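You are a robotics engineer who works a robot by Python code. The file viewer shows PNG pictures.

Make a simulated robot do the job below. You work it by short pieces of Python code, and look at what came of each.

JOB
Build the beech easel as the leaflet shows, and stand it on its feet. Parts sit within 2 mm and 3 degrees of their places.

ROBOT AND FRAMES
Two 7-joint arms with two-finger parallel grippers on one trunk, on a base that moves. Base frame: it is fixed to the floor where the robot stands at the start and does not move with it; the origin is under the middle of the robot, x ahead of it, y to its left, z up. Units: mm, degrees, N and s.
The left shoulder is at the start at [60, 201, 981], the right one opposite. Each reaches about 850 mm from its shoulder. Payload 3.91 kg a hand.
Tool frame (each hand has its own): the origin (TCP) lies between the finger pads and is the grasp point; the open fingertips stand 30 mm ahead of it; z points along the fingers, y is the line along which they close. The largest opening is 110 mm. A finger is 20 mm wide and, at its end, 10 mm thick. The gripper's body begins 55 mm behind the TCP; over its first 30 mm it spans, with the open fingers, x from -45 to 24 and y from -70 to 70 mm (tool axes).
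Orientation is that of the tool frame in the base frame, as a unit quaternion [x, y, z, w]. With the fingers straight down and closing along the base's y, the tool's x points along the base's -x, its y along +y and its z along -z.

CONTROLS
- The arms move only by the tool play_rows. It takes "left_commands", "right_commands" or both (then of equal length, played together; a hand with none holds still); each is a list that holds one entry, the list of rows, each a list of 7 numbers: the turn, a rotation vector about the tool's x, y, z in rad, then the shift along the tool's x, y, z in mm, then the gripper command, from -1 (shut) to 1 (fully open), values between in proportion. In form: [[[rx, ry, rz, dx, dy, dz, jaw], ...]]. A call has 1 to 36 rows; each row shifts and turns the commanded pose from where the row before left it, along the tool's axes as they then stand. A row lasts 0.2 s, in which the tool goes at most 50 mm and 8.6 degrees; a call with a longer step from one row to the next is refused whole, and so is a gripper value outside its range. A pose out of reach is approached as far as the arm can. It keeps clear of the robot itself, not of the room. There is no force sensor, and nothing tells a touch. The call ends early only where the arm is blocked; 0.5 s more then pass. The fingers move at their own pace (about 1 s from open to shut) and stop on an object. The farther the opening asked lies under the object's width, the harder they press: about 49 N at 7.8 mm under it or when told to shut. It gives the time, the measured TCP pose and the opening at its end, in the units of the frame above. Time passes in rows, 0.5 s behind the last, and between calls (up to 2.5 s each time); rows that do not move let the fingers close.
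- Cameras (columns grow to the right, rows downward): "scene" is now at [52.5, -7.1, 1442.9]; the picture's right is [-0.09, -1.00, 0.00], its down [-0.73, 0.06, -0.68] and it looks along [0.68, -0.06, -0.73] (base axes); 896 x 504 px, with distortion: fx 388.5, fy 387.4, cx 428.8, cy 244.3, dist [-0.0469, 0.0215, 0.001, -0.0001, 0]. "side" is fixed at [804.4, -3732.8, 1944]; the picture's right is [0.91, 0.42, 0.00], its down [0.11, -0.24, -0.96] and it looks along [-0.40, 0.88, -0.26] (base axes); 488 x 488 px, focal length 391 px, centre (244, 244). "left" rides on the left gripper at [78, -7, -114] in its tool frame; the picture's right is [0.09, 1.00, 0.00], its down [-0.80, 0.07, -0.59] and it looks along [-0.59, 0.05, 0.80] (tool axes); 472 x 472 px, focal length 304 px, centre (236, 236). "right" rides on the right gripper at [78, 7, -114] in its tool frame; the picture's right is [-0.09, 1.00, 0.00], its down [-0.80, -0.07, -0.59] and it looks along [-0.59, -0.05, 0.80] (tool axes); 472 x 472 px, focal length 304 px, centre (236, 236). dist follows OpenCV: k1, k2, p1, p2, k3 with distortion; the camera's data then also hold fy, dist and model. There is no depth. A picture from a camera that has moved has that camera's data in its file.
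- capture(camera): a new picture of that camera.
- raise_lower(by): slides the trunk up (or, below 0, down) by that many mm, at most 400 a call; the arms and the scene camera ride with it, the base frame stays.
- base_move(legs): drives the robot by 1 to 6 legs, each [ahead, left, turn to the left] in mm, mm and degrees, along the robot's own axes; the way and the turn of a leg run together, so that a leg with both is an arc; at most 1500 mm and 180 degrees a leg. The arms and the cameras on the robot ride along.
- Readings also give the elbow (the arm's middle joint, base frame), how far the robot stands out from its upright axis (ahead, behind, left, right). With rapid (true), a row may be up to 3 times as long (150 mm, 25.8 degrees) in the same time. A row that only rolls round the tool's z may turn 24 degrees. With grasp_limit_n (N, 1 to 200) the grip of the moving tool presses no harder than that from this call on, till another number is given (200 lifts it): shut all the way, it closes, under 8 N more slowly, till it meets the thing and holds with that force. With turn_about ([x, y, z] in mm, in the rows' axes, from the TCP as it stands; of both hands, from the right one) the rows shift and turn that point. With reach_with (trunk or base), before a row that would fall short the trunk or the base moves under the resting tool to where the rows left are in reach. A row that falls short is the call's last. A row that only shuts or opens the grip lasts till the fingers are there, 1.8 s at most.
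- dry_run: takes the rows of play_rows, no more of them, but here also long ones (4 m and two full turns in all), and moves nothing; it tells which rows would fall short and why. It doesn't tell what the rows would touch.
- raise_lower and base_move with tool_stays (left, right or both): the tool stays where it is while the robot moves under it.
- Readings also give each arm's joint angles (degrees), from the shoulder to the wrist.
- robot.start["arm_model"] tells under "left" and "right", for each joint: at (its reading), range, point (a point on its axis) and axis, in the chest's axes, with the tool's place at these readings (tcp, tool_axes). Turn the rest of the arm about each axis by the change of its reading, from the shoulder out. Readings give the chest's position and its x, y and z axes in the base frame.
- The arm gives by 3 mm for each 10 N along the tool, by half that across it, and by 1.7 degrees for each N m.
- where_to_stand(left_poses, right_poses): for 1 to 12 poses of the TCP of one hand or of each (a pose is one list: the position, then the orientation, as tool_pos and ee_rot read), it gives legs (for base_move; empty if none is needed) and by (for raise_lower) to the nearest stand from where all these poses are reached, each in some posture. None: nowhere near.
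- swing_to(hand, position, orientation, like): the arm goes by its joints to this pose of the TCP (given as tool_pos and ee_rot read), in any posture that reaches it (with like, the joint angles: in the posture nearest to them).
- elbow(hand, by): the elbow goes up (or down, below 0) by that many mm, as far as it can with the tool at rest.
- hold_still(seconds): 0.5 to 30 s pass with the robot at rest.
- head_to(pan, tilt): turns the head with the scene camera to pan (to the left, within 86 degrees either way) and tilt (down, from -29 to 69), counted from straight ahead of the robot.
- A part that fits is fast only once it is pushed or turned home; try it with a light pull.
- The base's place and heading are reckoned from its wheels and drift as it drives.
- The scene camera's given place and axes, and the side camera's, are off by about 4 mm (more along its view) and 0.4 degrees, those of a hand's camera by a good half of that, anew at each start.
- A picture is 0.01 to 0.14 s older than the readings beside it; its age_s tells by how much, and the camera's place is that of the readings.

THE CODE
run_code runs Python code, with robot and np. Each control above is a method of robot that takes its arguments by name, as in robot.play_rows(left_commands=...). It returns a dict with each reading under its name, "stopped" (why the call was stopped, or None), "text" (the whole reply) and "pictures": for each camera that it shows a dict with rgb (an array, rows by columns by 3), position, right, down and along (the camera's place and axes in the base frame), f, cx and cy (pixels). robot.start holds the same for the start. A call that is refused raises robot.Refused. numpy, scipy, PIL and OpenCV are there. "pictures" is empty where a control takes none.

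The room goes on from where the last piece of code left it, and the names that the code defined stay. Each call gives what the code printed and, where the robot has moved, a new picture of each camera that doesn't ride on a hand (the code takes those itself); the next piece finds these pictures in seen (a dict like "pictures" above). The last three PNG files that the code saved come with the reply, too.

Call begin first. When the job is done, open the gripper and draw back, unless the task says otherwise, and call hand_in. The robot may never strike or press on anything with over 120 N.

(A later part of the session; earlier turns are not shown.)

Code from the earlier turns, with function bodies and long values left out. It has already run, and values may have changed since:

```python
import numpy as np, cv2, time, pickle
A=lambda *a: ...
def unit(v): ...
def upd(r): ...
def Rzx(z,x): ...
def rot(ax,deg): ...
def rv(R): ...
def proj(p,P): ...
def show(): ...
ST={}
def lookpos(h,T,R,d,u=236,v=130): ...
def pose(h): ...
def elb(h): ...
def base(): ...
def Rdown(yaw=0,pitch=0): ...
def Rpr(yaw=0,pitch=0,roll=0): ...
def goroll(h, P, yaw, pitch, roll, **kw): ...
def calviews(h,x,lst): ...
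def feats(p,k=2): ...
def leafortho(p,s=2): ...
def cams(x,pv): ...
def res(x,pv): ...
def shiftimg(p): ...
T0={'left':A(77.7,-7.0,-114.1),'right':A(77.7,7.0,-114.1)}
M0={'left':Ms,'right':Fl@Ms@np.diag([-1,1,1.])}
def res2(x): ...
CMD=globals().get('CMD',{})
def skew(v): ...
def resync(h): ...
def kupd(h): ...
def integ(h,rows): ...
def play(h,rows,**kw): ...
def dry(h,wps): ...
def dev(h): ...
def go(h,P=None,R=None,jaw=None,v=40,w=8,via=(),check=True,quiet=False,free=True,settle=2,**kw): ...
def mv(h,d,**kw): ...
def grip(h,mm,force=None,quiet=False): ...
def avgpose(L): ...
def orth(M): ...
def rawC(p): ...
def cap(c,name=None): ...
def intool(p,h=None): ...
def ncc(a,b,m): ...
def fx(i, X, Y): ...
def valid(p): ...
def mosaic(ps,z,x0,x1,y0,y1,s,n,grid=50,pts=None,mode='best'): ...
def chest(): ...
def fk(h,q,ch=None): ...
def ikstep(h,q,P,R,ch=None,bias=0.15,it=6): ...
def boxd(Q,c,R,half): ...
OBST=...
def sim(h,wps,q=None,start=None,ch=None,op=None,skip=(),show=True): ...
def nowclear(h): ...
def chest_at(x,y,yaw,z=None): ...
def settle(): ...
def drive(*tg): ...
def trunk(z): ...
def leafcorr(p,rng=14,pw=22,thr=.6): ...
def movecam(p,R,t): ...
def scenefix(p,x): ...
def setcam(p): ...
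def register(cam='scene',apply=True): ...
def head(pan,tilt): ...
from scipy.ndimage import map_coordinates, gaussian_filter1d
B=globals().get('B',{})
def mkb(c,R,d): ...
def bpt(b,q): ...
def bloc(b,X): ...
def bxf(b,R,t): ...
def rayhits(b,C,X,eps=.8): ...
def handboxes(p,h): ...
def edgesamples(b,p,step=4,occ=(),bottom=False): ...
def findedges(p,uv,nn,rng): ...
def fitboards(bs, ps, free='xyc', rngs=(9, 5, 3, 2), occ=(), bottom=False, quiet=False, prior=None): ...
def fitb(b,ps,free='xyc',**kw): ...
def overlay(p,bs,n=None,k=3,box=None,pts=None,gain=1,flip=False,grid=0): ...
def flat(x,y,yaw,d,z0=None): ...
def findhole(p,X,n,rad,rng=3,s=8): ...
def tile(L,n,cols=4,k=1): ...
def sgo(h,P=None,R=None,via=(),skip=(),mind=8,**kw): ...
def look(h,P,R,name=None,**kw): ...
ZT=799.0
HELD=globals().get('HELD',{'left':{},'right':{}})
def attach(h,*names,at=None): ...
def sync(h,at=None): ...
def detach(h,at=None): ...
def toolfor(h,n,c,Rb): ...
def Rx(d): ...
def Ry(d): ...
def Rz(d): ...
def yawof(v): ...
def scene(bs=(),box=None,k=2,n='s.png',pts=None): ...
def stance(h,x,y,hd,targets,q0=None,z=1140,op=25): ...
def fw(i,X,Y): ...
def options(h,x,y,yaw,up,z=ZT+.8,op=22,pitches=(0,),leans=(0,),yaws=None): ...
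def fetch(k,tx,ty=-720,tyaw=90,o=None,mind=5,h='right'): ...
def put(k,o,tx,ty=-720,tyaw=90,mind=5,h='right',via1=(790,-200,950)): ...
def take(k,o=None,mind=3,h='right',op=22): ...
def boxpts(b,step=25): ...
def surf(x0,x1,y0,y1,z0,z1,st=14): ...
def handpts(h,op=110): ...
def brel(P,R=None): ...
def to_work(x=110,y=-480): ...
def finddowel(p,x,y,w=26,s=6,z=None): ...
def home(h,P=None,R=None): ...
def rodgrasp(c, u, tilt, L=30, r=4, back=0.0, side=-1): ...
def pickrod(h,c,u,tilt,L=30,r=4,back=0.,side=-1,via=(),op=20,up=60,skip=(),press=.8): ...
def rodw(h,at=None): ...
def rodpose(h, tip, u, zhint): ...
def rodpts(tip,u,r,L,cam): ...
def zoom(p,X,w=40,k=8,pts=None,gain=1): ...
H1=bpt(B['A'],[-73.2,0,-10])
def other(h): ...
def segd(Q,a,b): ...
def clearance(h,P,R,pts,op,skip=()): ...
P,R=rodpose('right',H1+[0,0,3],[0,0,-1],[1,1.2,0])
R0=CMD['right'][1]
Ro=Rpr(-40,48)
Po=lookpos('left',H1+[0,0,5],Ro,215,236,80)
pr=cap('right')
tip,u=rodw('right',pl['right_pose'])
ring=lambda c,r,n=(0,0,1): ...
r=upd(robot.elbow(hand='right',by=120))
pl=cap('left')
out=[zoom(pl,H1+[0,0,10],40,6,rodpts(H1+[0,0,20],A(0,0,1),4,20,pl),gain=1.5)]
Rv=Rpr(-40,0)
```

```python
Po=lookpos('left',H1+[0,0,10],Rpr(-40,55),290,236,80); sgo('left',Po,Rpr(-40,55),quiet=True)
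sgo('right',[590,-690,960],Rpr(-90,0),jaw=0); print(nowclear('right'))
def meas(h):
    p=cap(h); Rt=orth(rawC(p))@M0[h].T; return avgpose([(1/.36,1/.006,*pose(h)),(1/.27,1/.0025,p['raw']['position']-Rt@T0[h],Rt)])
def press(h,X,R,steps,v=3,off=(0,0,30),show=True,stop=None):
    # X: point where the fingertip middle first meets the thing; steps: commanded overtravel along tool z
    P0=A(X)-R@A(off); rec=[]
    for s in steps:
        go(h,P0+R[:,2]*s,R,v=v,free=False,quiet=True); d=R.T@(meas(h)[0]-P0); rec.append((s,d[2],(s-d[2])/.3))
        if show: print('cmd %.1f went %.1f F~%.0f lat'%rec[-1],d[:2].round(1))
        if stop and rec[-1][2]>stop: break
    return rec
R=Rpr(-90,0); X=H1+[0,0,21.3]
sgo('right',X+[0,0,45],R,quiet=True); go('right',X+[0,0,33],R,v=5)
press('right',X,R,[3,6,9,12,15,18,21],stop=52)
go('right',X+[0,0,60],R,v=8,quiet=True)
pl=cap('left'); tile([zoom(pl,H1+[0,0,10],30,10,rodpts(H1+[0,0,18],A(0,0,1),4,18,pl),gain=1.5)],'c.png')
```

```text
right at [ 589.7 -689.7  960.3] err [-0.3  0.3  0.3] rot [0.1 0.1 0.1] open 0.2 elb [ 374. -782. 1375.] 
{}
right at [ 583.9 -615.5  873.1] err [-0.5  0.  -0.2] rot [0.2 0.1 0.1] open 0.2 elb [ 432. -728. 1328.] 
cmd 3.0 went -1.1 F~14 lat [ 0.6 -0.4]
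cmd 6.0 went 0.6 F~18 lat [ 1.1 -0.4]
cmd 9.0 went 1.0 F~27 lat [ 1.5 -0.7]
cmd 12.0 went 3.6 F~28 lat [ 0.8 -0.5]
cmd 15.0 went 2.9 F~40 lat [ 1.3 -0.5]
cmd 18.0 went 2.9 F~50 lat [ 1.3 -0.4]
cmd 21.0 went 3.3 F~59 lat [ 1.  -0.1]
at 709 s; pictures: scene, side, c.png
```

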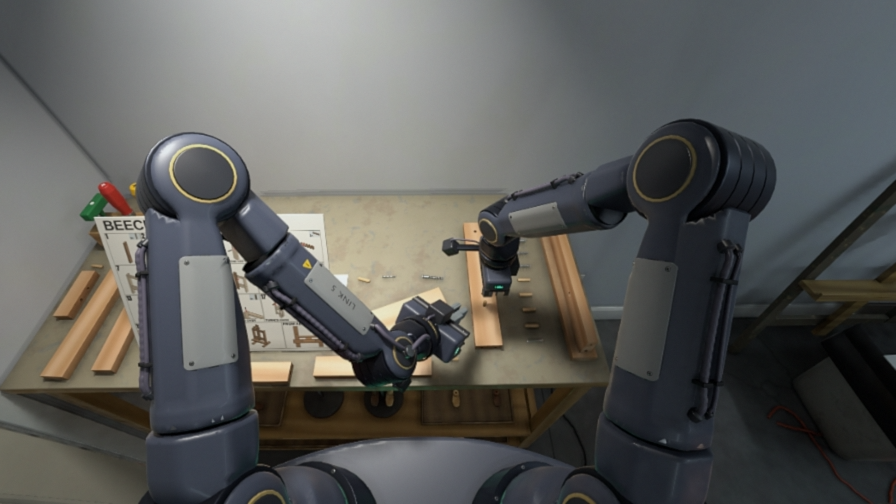

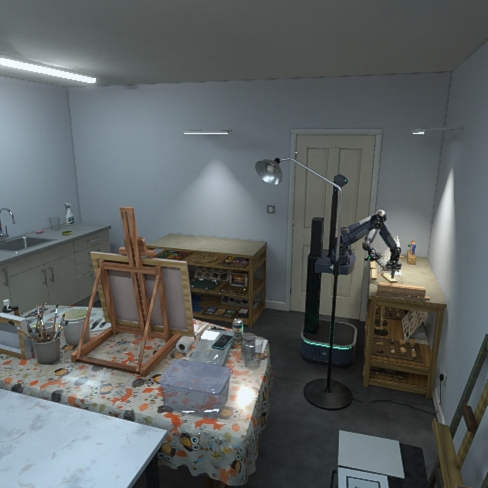

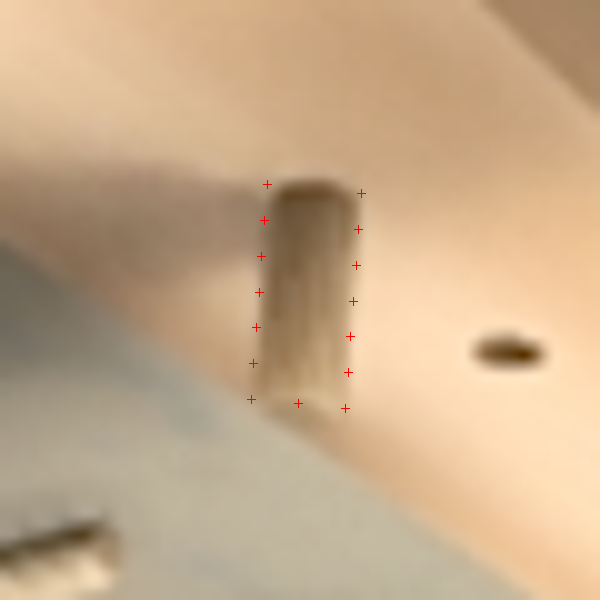

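```python
sgo('left',[440,-300,1150],Rpr(0,10),via=[([470,-480,1100],Rpr(-20,30))],quiet=True,jaw=60)
b=B['lrail']; yw=yawof(b['R'][:,0])
p=look('right',[585,-480,950],Rpr(yw,0),jaw=110); p2=look('right',[610,-560,940],Rpr(yw,0))
b=fitb(flat(*b['c'][:2],yw,(198.7,59.5,18)),[p,p2],'xyzcLW'); 
tile([overlay(q,[b],k=2) for q in(p,p2)],'c.png')
```

```text
fit xyzcLW [-0.58 -0.73 -1.23  0.12  0.22  0.18] n 108 inl 0.82 c [ 569.5 -435.4  806.8] d [198.9  59.7  18. ] ax [ 0.366 -0.93   0.   ]
at 716 s; pictures: scene, side, c.png
```

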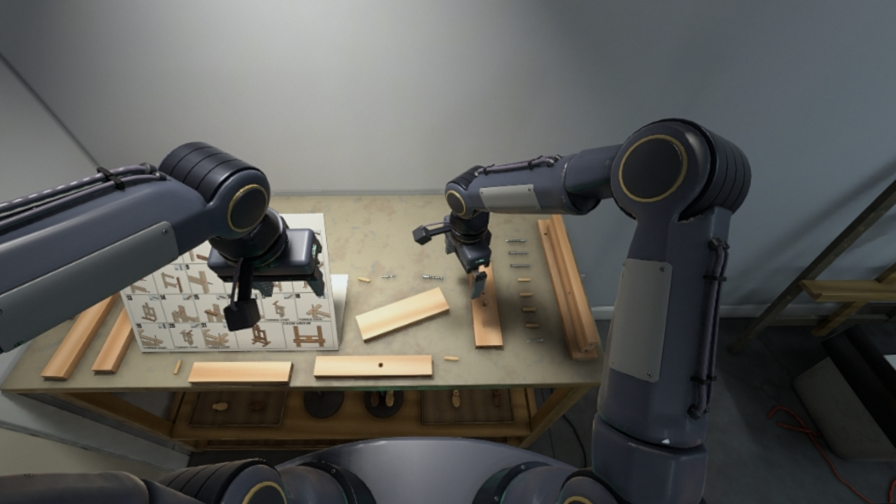

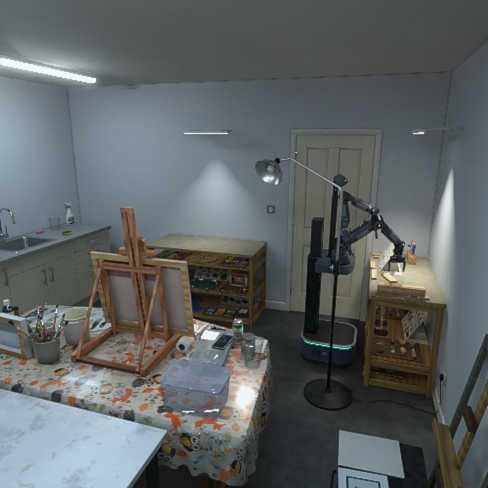

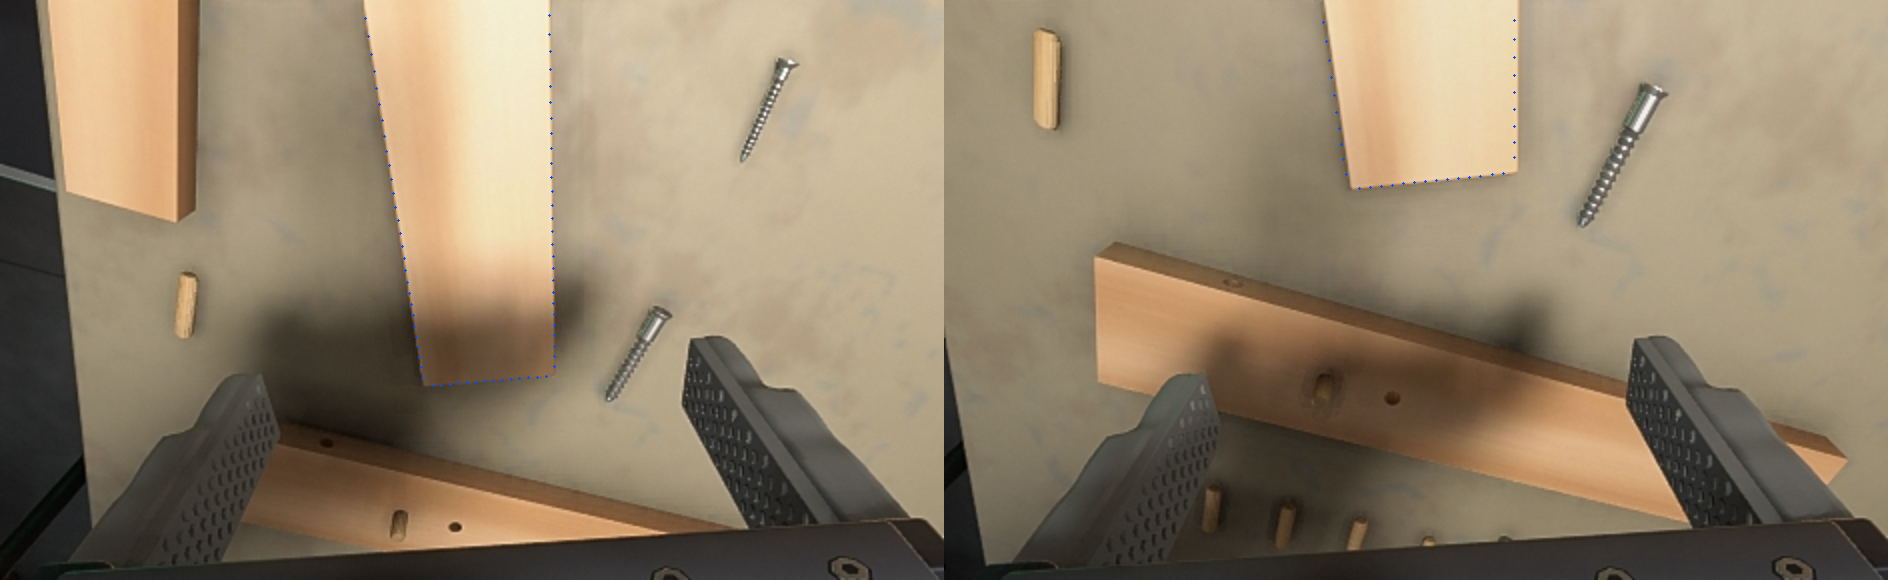

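```python
B['lrail']=b=fitb(flat(*b['c'][:2],yawof(b['R'][:,0]),(198.7,60,18)),[p,p2],'xyc')
yw=yawof(b['R'][:,0]); Rg=Rpr(yw,15); C=bpt(b,[0,0,0]); C[2]=ZT+1; Pg=C-Rg@A(10,0,30)
sgo('right',Pg+[0,0,45],Rg,jaw=80,quiet=True); sgo('right',Pg,v=12,skip=['table'],mind=4); assert np.abs(dev('right')[0]).max()<3
grip('right',0); attach('right','lrail'); mv('right',[0,0,70],v=15,quiet=True)
# show the left end to the left camera: rail horizontal, left end toward +y
P,R=toolfor('right','lrail',[540,-690,1010],Rz(75))
q,e,near=sim('right',[([560,-600,1000],Rz(70)@Rg),(P,R)])
Ro=Rpr(-100,60); E=A(540,-690,1010)+Rz(75)@A(99,0,0); Po=lookpos('left',E,Ro,200,236,100); print(Po); sim('left',[(Po,Ro)])
```

```text
fit xyc [ 0.06  0.26 -0.05] n 107 inl 0.82 c [ 569.6 -435.1  808. ] d [198.7  60.   18. ] ax [ 0.365 -0.931  0.   ]
right at [ 570.  -437.9  833.3] err [-0.3 -1.   1.7] rot [ 0.1  0.  -0.2] open 79.9 elb [ 444. -549. 1274.] 
right opening 59.0 dev [-0.8  0.1  1.6] [-0.1  0.  -0.1]
right ikerr 0.0 q [ 31.  25.  35. 108. -26.  50. -59.] elb [ 285. -852. 1394.] {'ohand': (52, 'fore')}
[ 578.018 -542.874 1081.042]
left ikerr 0.0 q [ 10.  49.  35.  93.  21.  45. -99.] elb [ 425. -158. 1324.] {'ohand': (-47, 'hand'), 'oarm': (-47, 'hand')}
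at 722 s; pictures: scene, side
```

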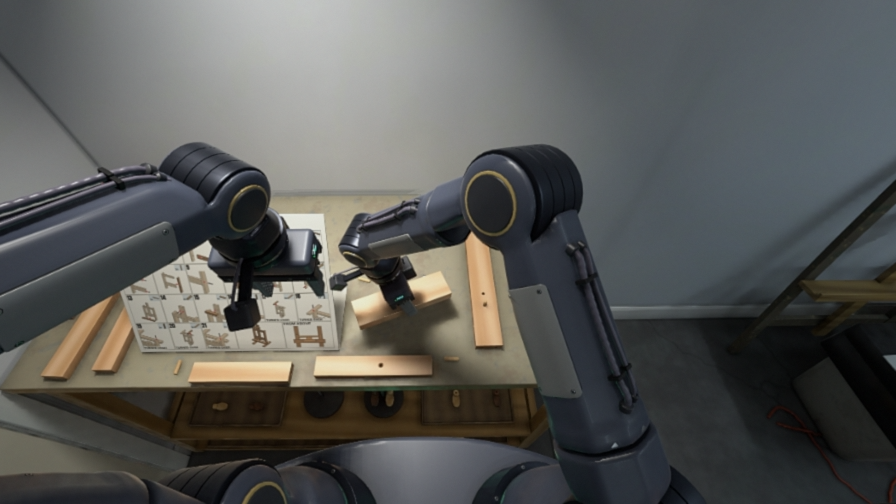

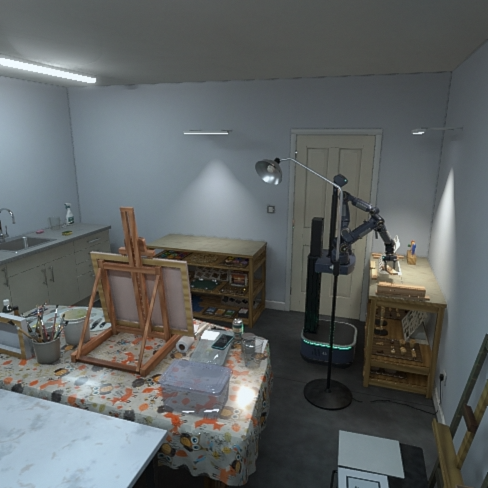

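```python
sgo('right',P,R,via=[([560,-600,1000],Rz(70)@Rg)],quiet=True); sync('right')
pl=look('left',Po,Ro,jaw=70); pr=cap('right'); sync('right',pl['right_pose'])
b=fitb(B['lrail'],[pl,pr],'xyz'); out=[]
for ly,r in((-15,3.7),(15,2.4)):
    X,rr,sc,a=findhole(pl,bpt(b,[99.35,ly,0]),b['R'][:,0],r,4); print(bloc(b,X).round(1),rr,sc); out.append(a)
tile([overlay(q,[b],k=2) for q in(pl,pr)],'c.png'); tile(out,'d.png')
```

```text
fit xyz [-0.75 -2.49  0.46] n 150 inl 0.88 c [ 538.7 -693.1 1010.6] d [198.7  60.   18. ] ax [0.258 0.966 0.003]
[ 99.4 -14.9   0.1] 3.7000000000000006 0.3822370225863267
[99.3 15.1  0.4] 2.1999999999999997 0.39609989887249375
at 730 s; pictures: scene, side, c.png, d.png
```

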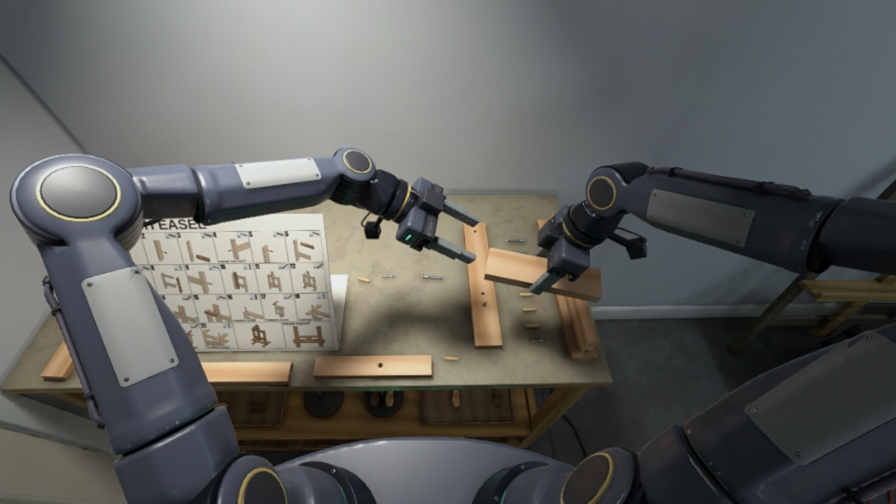

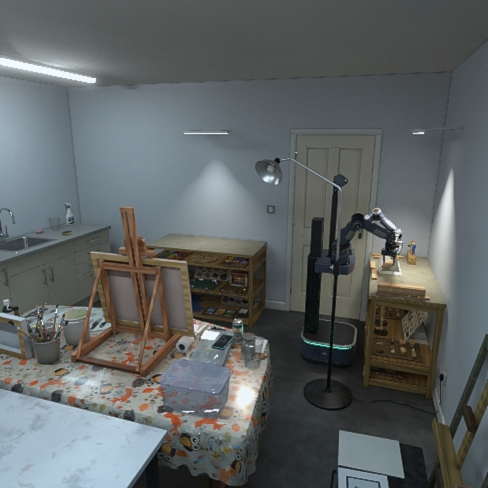

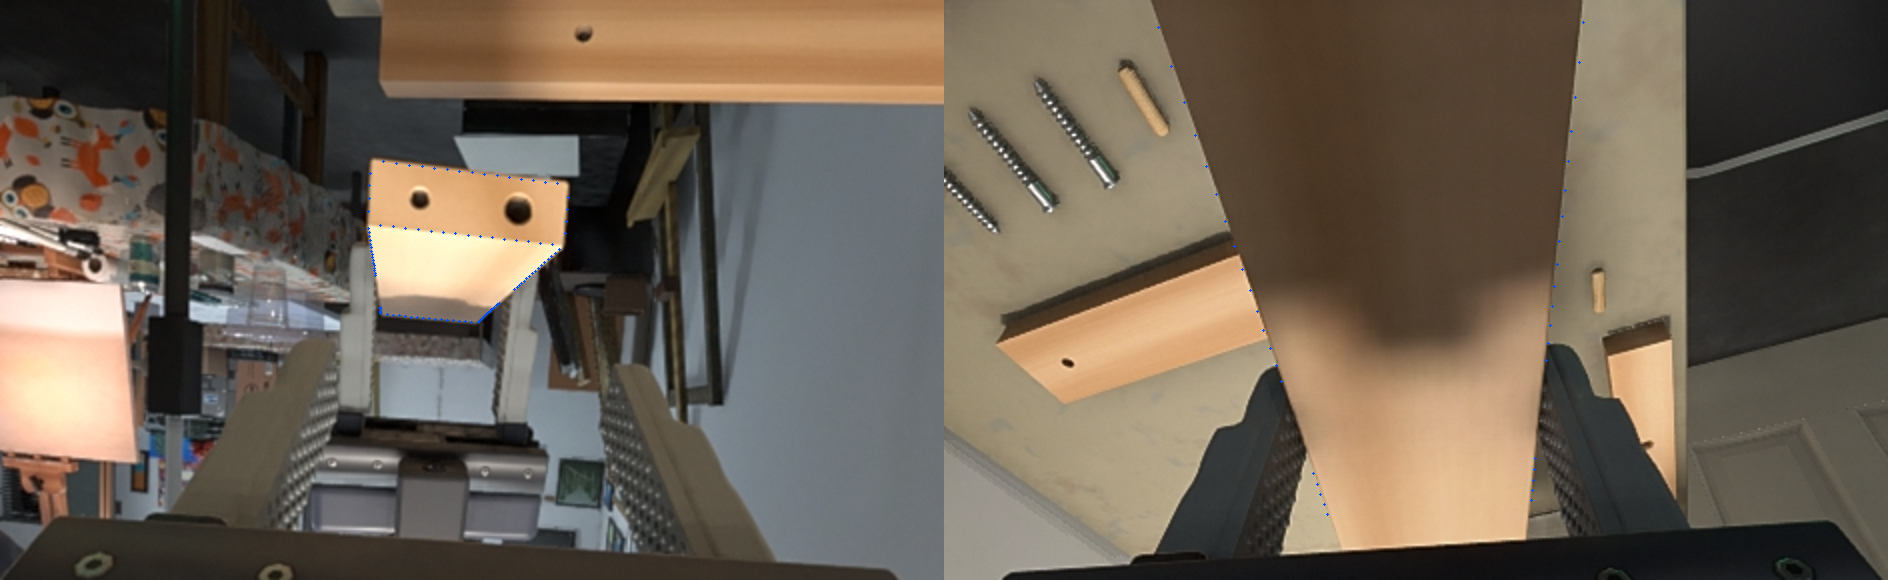

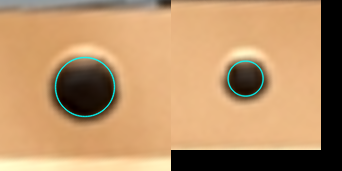

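```python
sgo('left',[440,-330,1100],Rpr(-30,30),quiet=True,jaw=4)
def easel_from_A(b):
    # easel axes X (right), Y (back), Z (up) and origin: bottom of the left upright's inner face, mid depth
    Z=b['R'][:,0]; X=-b['R'][:,2]; return bpt(b,[-170,0,-10]),np.stack([X,np.cross(Z,X),Z],1)
DES={'A':mkb([-10,0,170],Rzx([-1,0,0],[0,0,1]),(340,56,20)),
     'lrail':mkb([99.35,0,111.7],Rzx([0,1,0],[-1,0,0]),(198.7,60,18))}
def want(n,ref='A'):
    r=DES[ref]; w=B[ref]; R=w['R']@r['R'].T; return bxf(DES[n],R,w['c']-R@r['c'])
print(DES['lrail']['R'][:,1])
w=want('lrail'); P,R=toolfor('right','lrail',w['c']+[0,0,22],w['R'])
sgo('right',P+[0,0,40],R,via=[([570,-660,1030],Rpr(-20,20))],quiet=True); sgo('right',P,R,v=10,mind=4); print(nowclear('right'))
def obs(h,T,lst,v=90):
    out=[]
    for yaw,pitch,d,*ro in lst:
        Ro=Rpr(yaw,pitch,ro[0] if ro else 0); Po=lookpos(h,T,Ro,d,236,v); P0,R0=CMD[h]
        try: sgo(h,Po,Ro,quiet=True)
        except RuntimeError as e:
            if 'too near' not in str(e): raise
            sgo(h,Po,Ro,quiet=True,via=[(P0-R0[:,2]*70+[0,0,30],R0),(Po-Ro[:,2]*70+[0,0,30],Ro)])
        out.append(cap(h))
    return out
ps=obs('left',H1+[10,0,40],[(-80,50,235),(-20,55,250)],v=100)
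sync('right'); a=fitb(B['A'],ps,'xyc',occ=[B['lrail']]); b=fitb(B['lrail'],ps,'xyzabc',prior=[.05,.05,.05,.3,.3,.3])
tile([overlay(q,[a,b],k=2,flip=True) for q in ps],'c.png')
print('hole-dowel',bpt(b,[99.35,-15,0])-bpt(a,[-73.2,0,-10]),'rot',rv(b['R']@w['R'].T))
```

```text
[ 0. -0.  1.]
right at [ 598.9 -640.   937.6] err [-0.3 -0.6 -0.7] rot [ 0.  -0.1  0.2] open 59.0 elb [ 378. -935. 1189.] 
{'table': (41, 'held'), 'A': (21, 'held'), 'B': (60, 'hand')}
fit xyc [ 1.65 -2.31  0.22] n 131 inl 0.79 c [ 659.2 -617.8  809. ] d [340.  56.  20.] ax [1.    0.004 0.   ]
fit xyzabc [-0.61 -1.77  1.05  0.24  0.02 -0.09] n 105 inl 0.85 c [ 598.6 -617.3  941.3] d [198.7  60.   18. ] ax [-0.     0.004 -1.   ]
hole-dowel [-2.415  1.161 22.933] rot [ 0.243  0.014 -0.066]
at 745 s; pictures: scene, side, c.png
```

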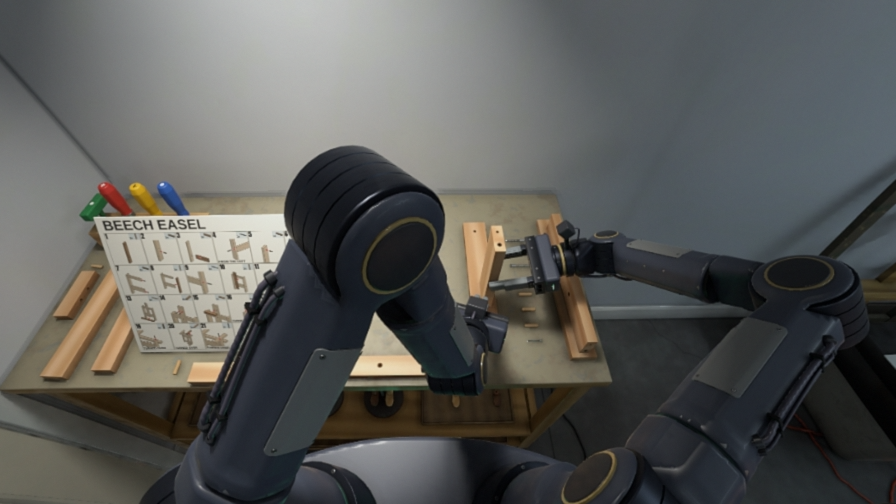

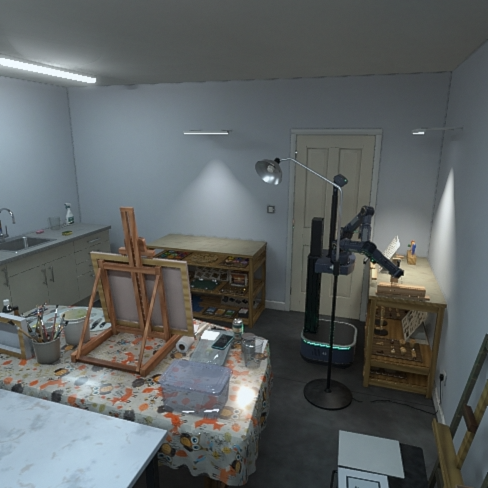

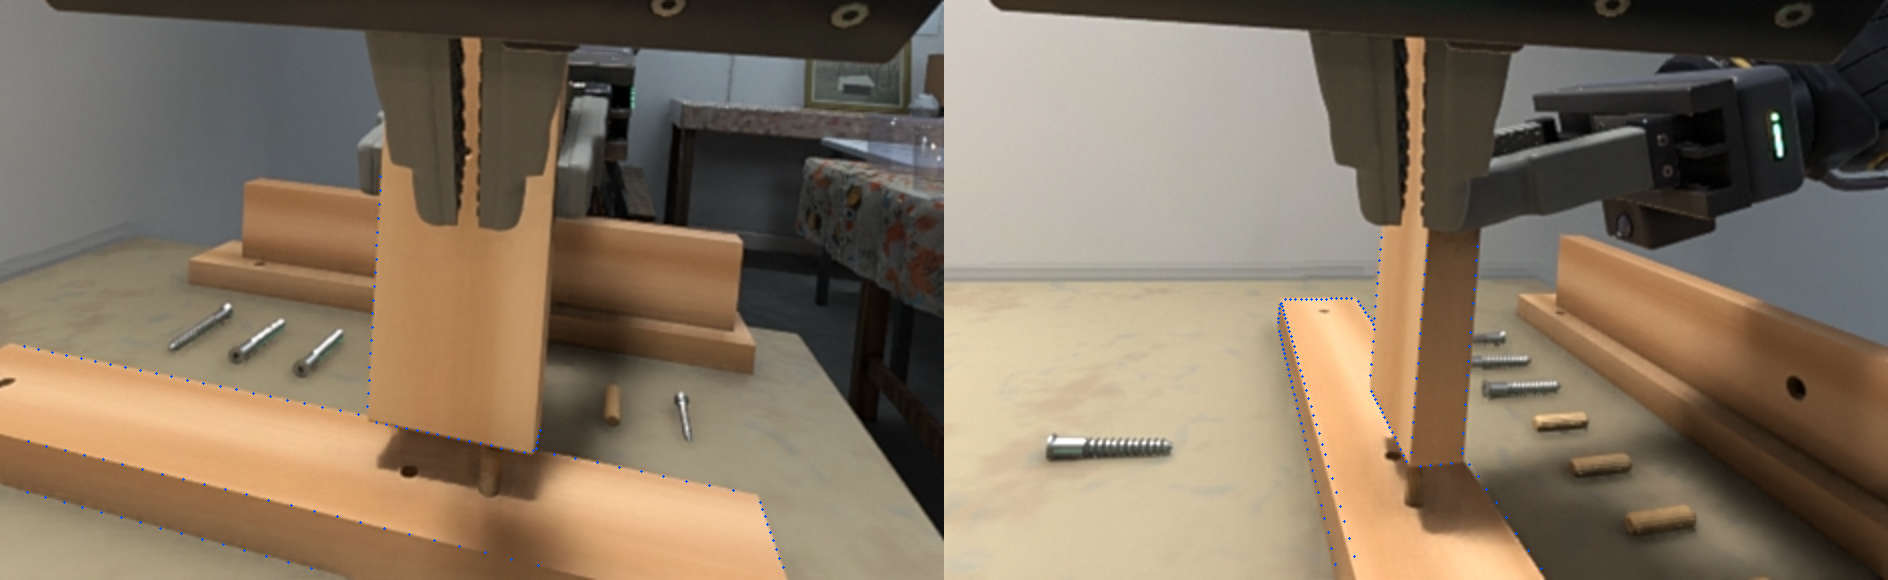

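```python
a=fitb(B['A'],ps,'xyzc',occ=[B['lrail']]); print('hole-dowel',bpt(b,[99.35,-15,0])-bpt(a,[-73.2,0,-10]))
out=[]
for q in ps:
    T=bpt(b,[99.35,-15,0]); pts=np.vstack([rodpts(T,A(0,0,1),4,22,q),ring(bpt(a,[-43.5,0,-10]),3.5),ring(bpt(a,[-73.2,0,-10]),4)])
    out.append(zoom(q,T+[8,0,-12],45,9,pts,1.5))
tile(out,'c.png')
```

```text
fit xyzc [ 2.14 -0.77  1.27  0.04] n 133 inl 0.98 c [ 659.7 -616.3  810.3] d [340.  56.  20.] ax [1.    0.001 0.   ]
hole-dowel [-2.908 -0.61  21.661]
at 745 s; pictures: c.png
```

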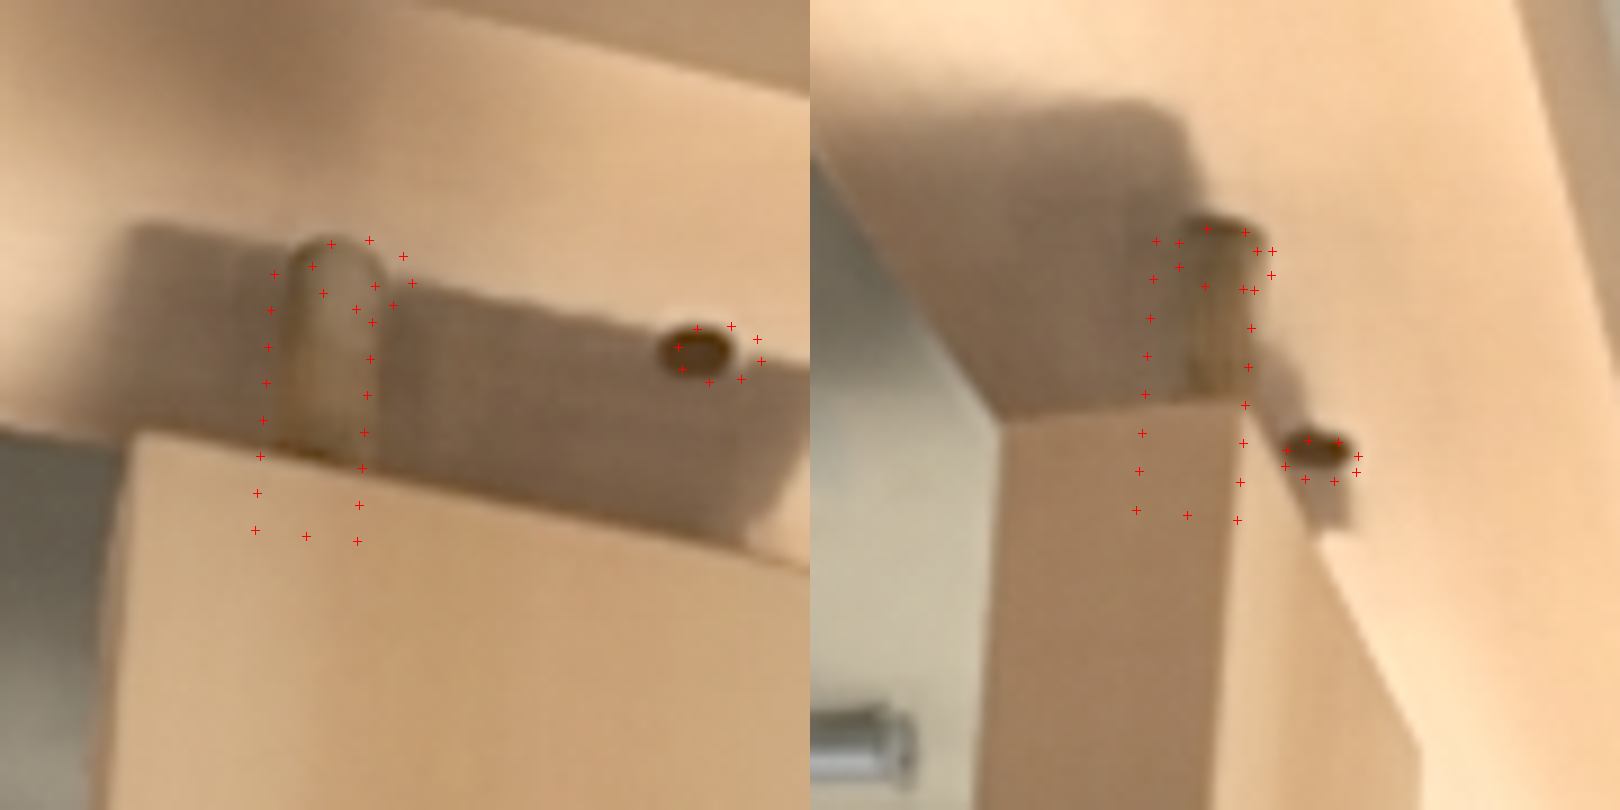

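```python
lib12=r'''
def sideoff(p,X0,X1,r,rng=3.,pol=0):
    # sideways offset (mm) of a round rod that should run from X0 to X1, as seen in p; gives (offset, direction, score)
    if 'lin' not in p: p['lin']=p['rgb'].astype(np.float32)
    u=unit(X1-X0); n=unit(np.cross(u,(X0+X1)/2-p['position'])); s=np.arange(-r-rng-2,r+rng+2.001,.05); t=np.linspace(0,1,14)
    P=X0+t[:,None,None]*(X1-X0)+s[None,:,None]*n; q=proj(p,P.reshape(-1,3)).reshape(len(t),len(s),2)
    pr=np.stack([map_coordinates(p['lin'][...,c],[q[...,1],q[...,0]],order=3,mode='nearest') for c in range(3)],-1)
    g=gaussian_filter1d(pr,5,axis=1,order=1)*20; m=np.sqrt(np.sqrt((g**2).sum(-1)+3*(g[...,0]-g[...,2])**2)).mean(0); best=(-1,)
    for rr in np.arange(r-.35,r+.21,.05):
        for o in np.arange(-rng,rng+.001,.05):
            sc=np.interp(o-rr,s,m)+np.interp(o+rr,s,m)
            if sc>best[0]: best=(sc,o,rr)
    return best[1],n,best[0]
def rodshift(ps,X0,X1,r,rng=3.,prior=.05):
    o=[sideoff(p,X0,X1,r,rng) for p in ps]; N=np.array([a[1] for a in o]); d=np.linalg.solve(N.T@N+prior**2*np.eye(3),N.T@A([a[0] for a in o]))
    print('rod offs',[round(float(a[0]),2) for a in o],'->',d.round(2)); return d
'''
open('lib12.py','w').write(lib12); exec(lib12)
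T=bpt(b,[99.35,-15,0]); d=rodshift(ps,T-[0,0,19],T-[0,0,13],4)
mv('right',d*[1,1,0]+[0,0,-2],v=2)
ps=obs('left',H1+[10,0,40],[(-20,55,250),(-80,50,235)],v=100)
b=fitb(bxf(b,np.eye(3),d*[1,1,0]+[0,0,-2]),ps,'xyzabc',prior=[.05,.05,.05,.3,.3,.3]); T=bpt(b,[99.35,-15,0]); d=rodshift(ps,T-[0,0,17],T-[0,0,11],4)
tile([zoom(q,T+[8,0,-12],45,9,rodpts(T,A(0,0,1),4,19,q),1.5) for q in ps],'c.png')
```

```text
rod offs [0.65, 0.4] -> [0.63 0.2  0.  ]
right at [ 598.8 -640.3  936.5] err [-1.  -1.   0.3] rot [-0.1 -0.   0.3] open 59.0 elb [ 376. -936. 1185.] 
fit xyzabc [ 0.27 -0.02 -0.31 -0.03 -0.05  0.09] n 107 inl 0.84 c [ 599.5 -617.2  939. ] d [198.7  60.   18. ] ax [ 0.001  0.004 -1.   ]
rod offs [0.2, -0.1] -> [-0.14  0.26  0.  ]
at 749 s; pictures: scene, side, c.png
```

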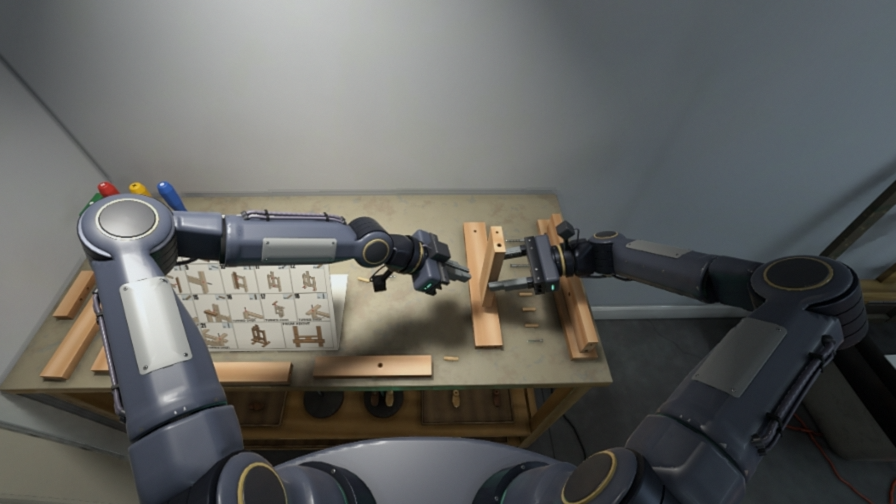

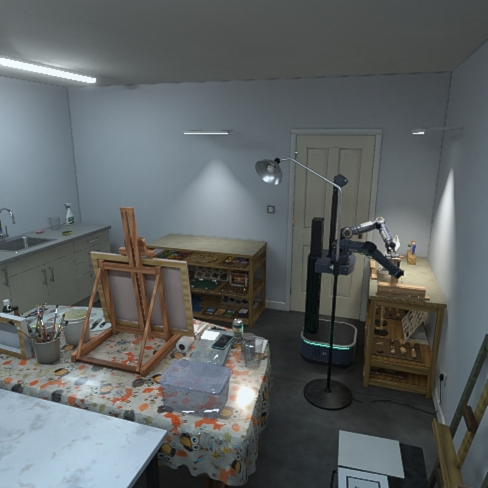

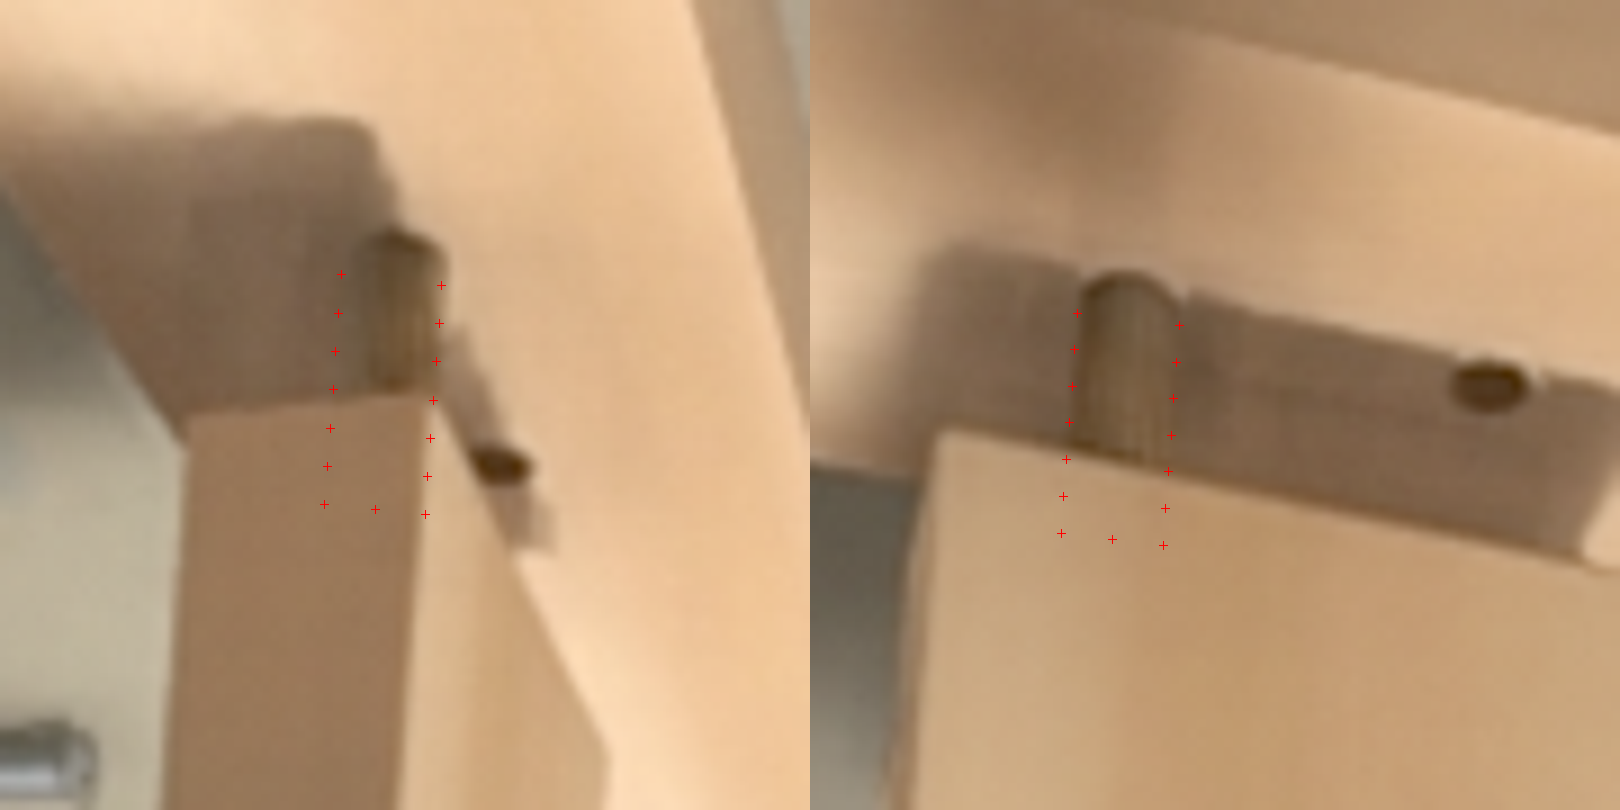

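```python
def push(h,u,steps,v=1.5,stop=50,cb=None,P0=None,latstop=3.5):
    Pc,R=CMD[h]; P0=Pc if P0 is None else P0; u=unit(u); rec=[]
    for s in steps:
        go(h,P0+u*s,R,v=v,free=False,quiet=True,check=False); Pm,Rm=meas(h); e=R.T@(P0+u*s-Pm); F=(R@(e/[.15,.15,.3]))@u; went=(Pm-P0)@u; lat=Pm-P0-u*went
        print('cmd %.1f went %.1f F~%.0f'%(s,went,F),'lat',lat.round(1),'rot',rv(Rm@R.T).round(1),ST[h+'_opening']); rec.append((s,went,F))
        if cb: cb()
        if F>stop or np.linalg.norm(lat)>latstop: break
    return rec
out=[]; P0=CMD['right'][0].copy()
rec=push('right',[0,0,-1],[3,6,9,13,17,21,24,27,30],stop=48,cb=lambda:out.append(zoom(cap('left'),H1+[10,0,5],55,4,gain=1.4)))
tile(out,'c.png',4)
```

```text
cmd 3.0 went 3.4 F~-2 lat [0.  0.5 0. ] rot [-0.  -0.   0.1] 59.0
cmd 6.0 went 4.7 F~9 lat [0.4 0.8 0. ] rot [0.  0.  0.1] 59.0
cmd 9.0 went 6.7 F~16 lat [-0.3  0.9  0. ] rot [0.1 0.1 0.2] 59.0
cmd 13.0 went 9.1 F~26 lat [0.7 1.6 0. ] rot [0.1 0.1 0.2] 59.0
cmd 17.0 went 11.2 F~38 lat [0.1 0.  0. ] rot [0.2 0.2 0.3] 59.0
cmd 21.0 went 13.4 F~50 lat [0.6 0.7 0. ] rot [ 0.6 -0.1  0.2] 59.0
at 755 s; pictures: scene, side, c.png
```

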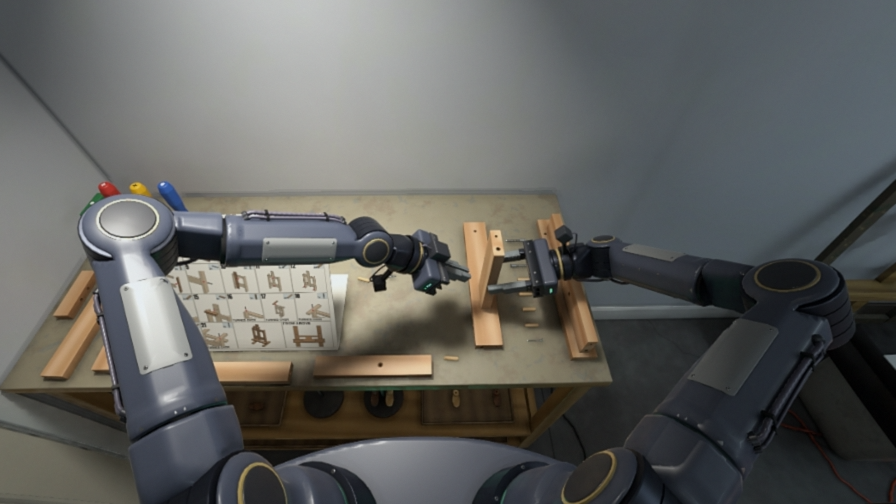

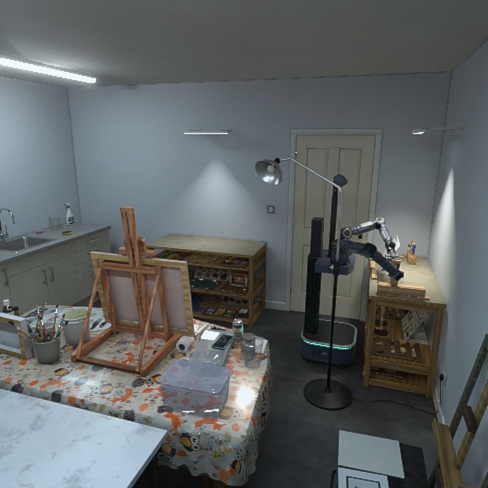

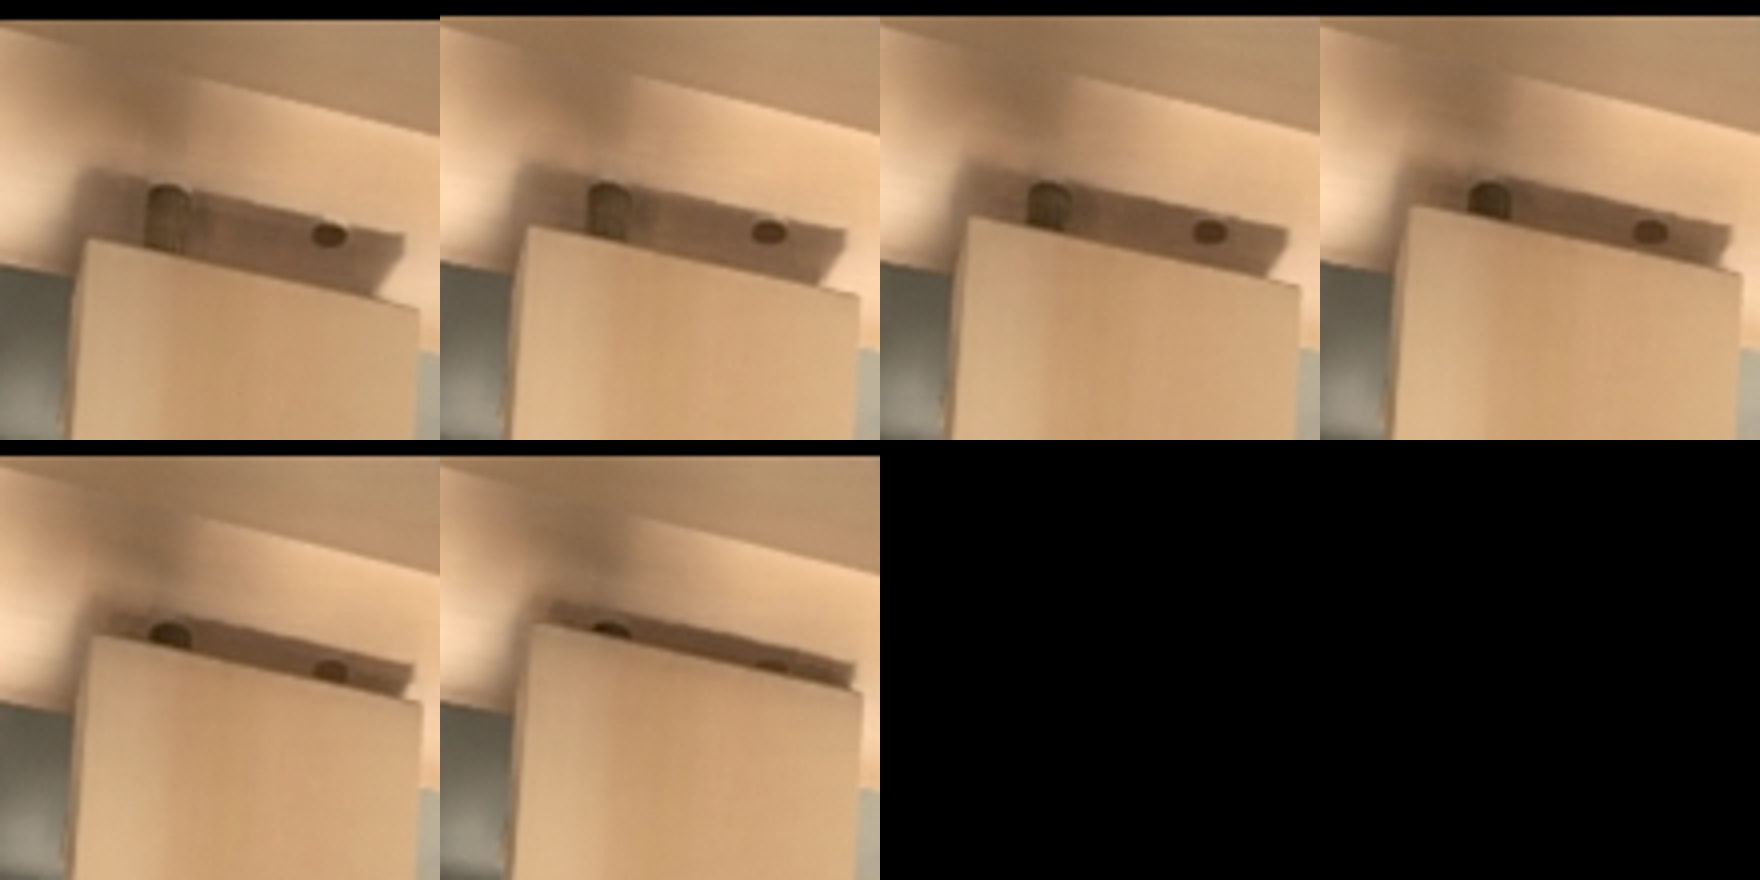

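```python
go('right',P0-[0,0,14],v=3,free=False); grip('right',84); HELD['right']={}
B['lrail']=bxf(want('lrail'),np.eye(3),[0,0,6.5])
mv('right',[0,-60,15],v=20,quiet=True)
R=Rpr(-90,0); X=bpt(B['lrail'],[-99.35,-11,0])
sgo('right',X+[0,0,60],R,via=[(X+[0,-110,50],Rpr(-90,-30))],jaw=0,quiet=True); go('right',X+[0,0,33],R,v=8)
out=[]
rec=push('right',[0,0,-1],[6,10,14,18,22,26,30],v=2.5,stop=72,P0=X+[0,0,30],cb=lambda:out.append(zoom(cap('left'),H1+[10,0,5],55,4,gain=1.4)))
go('right',X+[0,0,60],R,v=8,quiet=True)
tile(out,'c.png',4)
```

```text
right at [ 600.  -638.6  923.9] err [0.4 0.8 1.6] rot [ 0.3 -0.1  0.1] open 59.0 elb [ 379. -934. 1174.] 
right opening 84.5 dev [ 0.2 -0.1 -1.1] [0.1 0.  0.2]
right at [ 588.3 -614.5 1058.3] err [-0.   1.   1.1] rot [ 0.2 -0.2  0.1] open 0.0 elb [ 349. -766. 1403.] 
cmd 6.0 went -1.0 F~23 lat [-0.5  1.3  0. ] rot [ 0.2 -0.1  0.1] 0.0
cmd 10.0 went -0.7 F~36 lat [-0.1  1.7  0. ] rot [ 0.1 -0.1  0.1] 0.0
cmd 14.0 went 1.2 F~43 lat [0.5 1.6 0. ] rot [0.1 0.  0.1] 0.0
cmd 18.0 went 3.5 F~48 lat [-0.4  2.2  0. ] rot [ 0.1 -0.1  0.1] 0.0
cmd 22.0 went 4.3 F~59 lat [-0.7  2.3  0. ] rot [ 0.1 -0.1  0.1] 0.0
cmd 26.0 went 4.4 F~72 lat [-0.6  2.4  0. ] rot [ 0.  -0.1  0.1] 0.0
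cmd 30.0 went 4.4 F~85 lat [-0.9  2.5  0. ] rot [-0.1 -0.2  0.1] 0.0
at 772 s; pictures: scene, side, c.png
```

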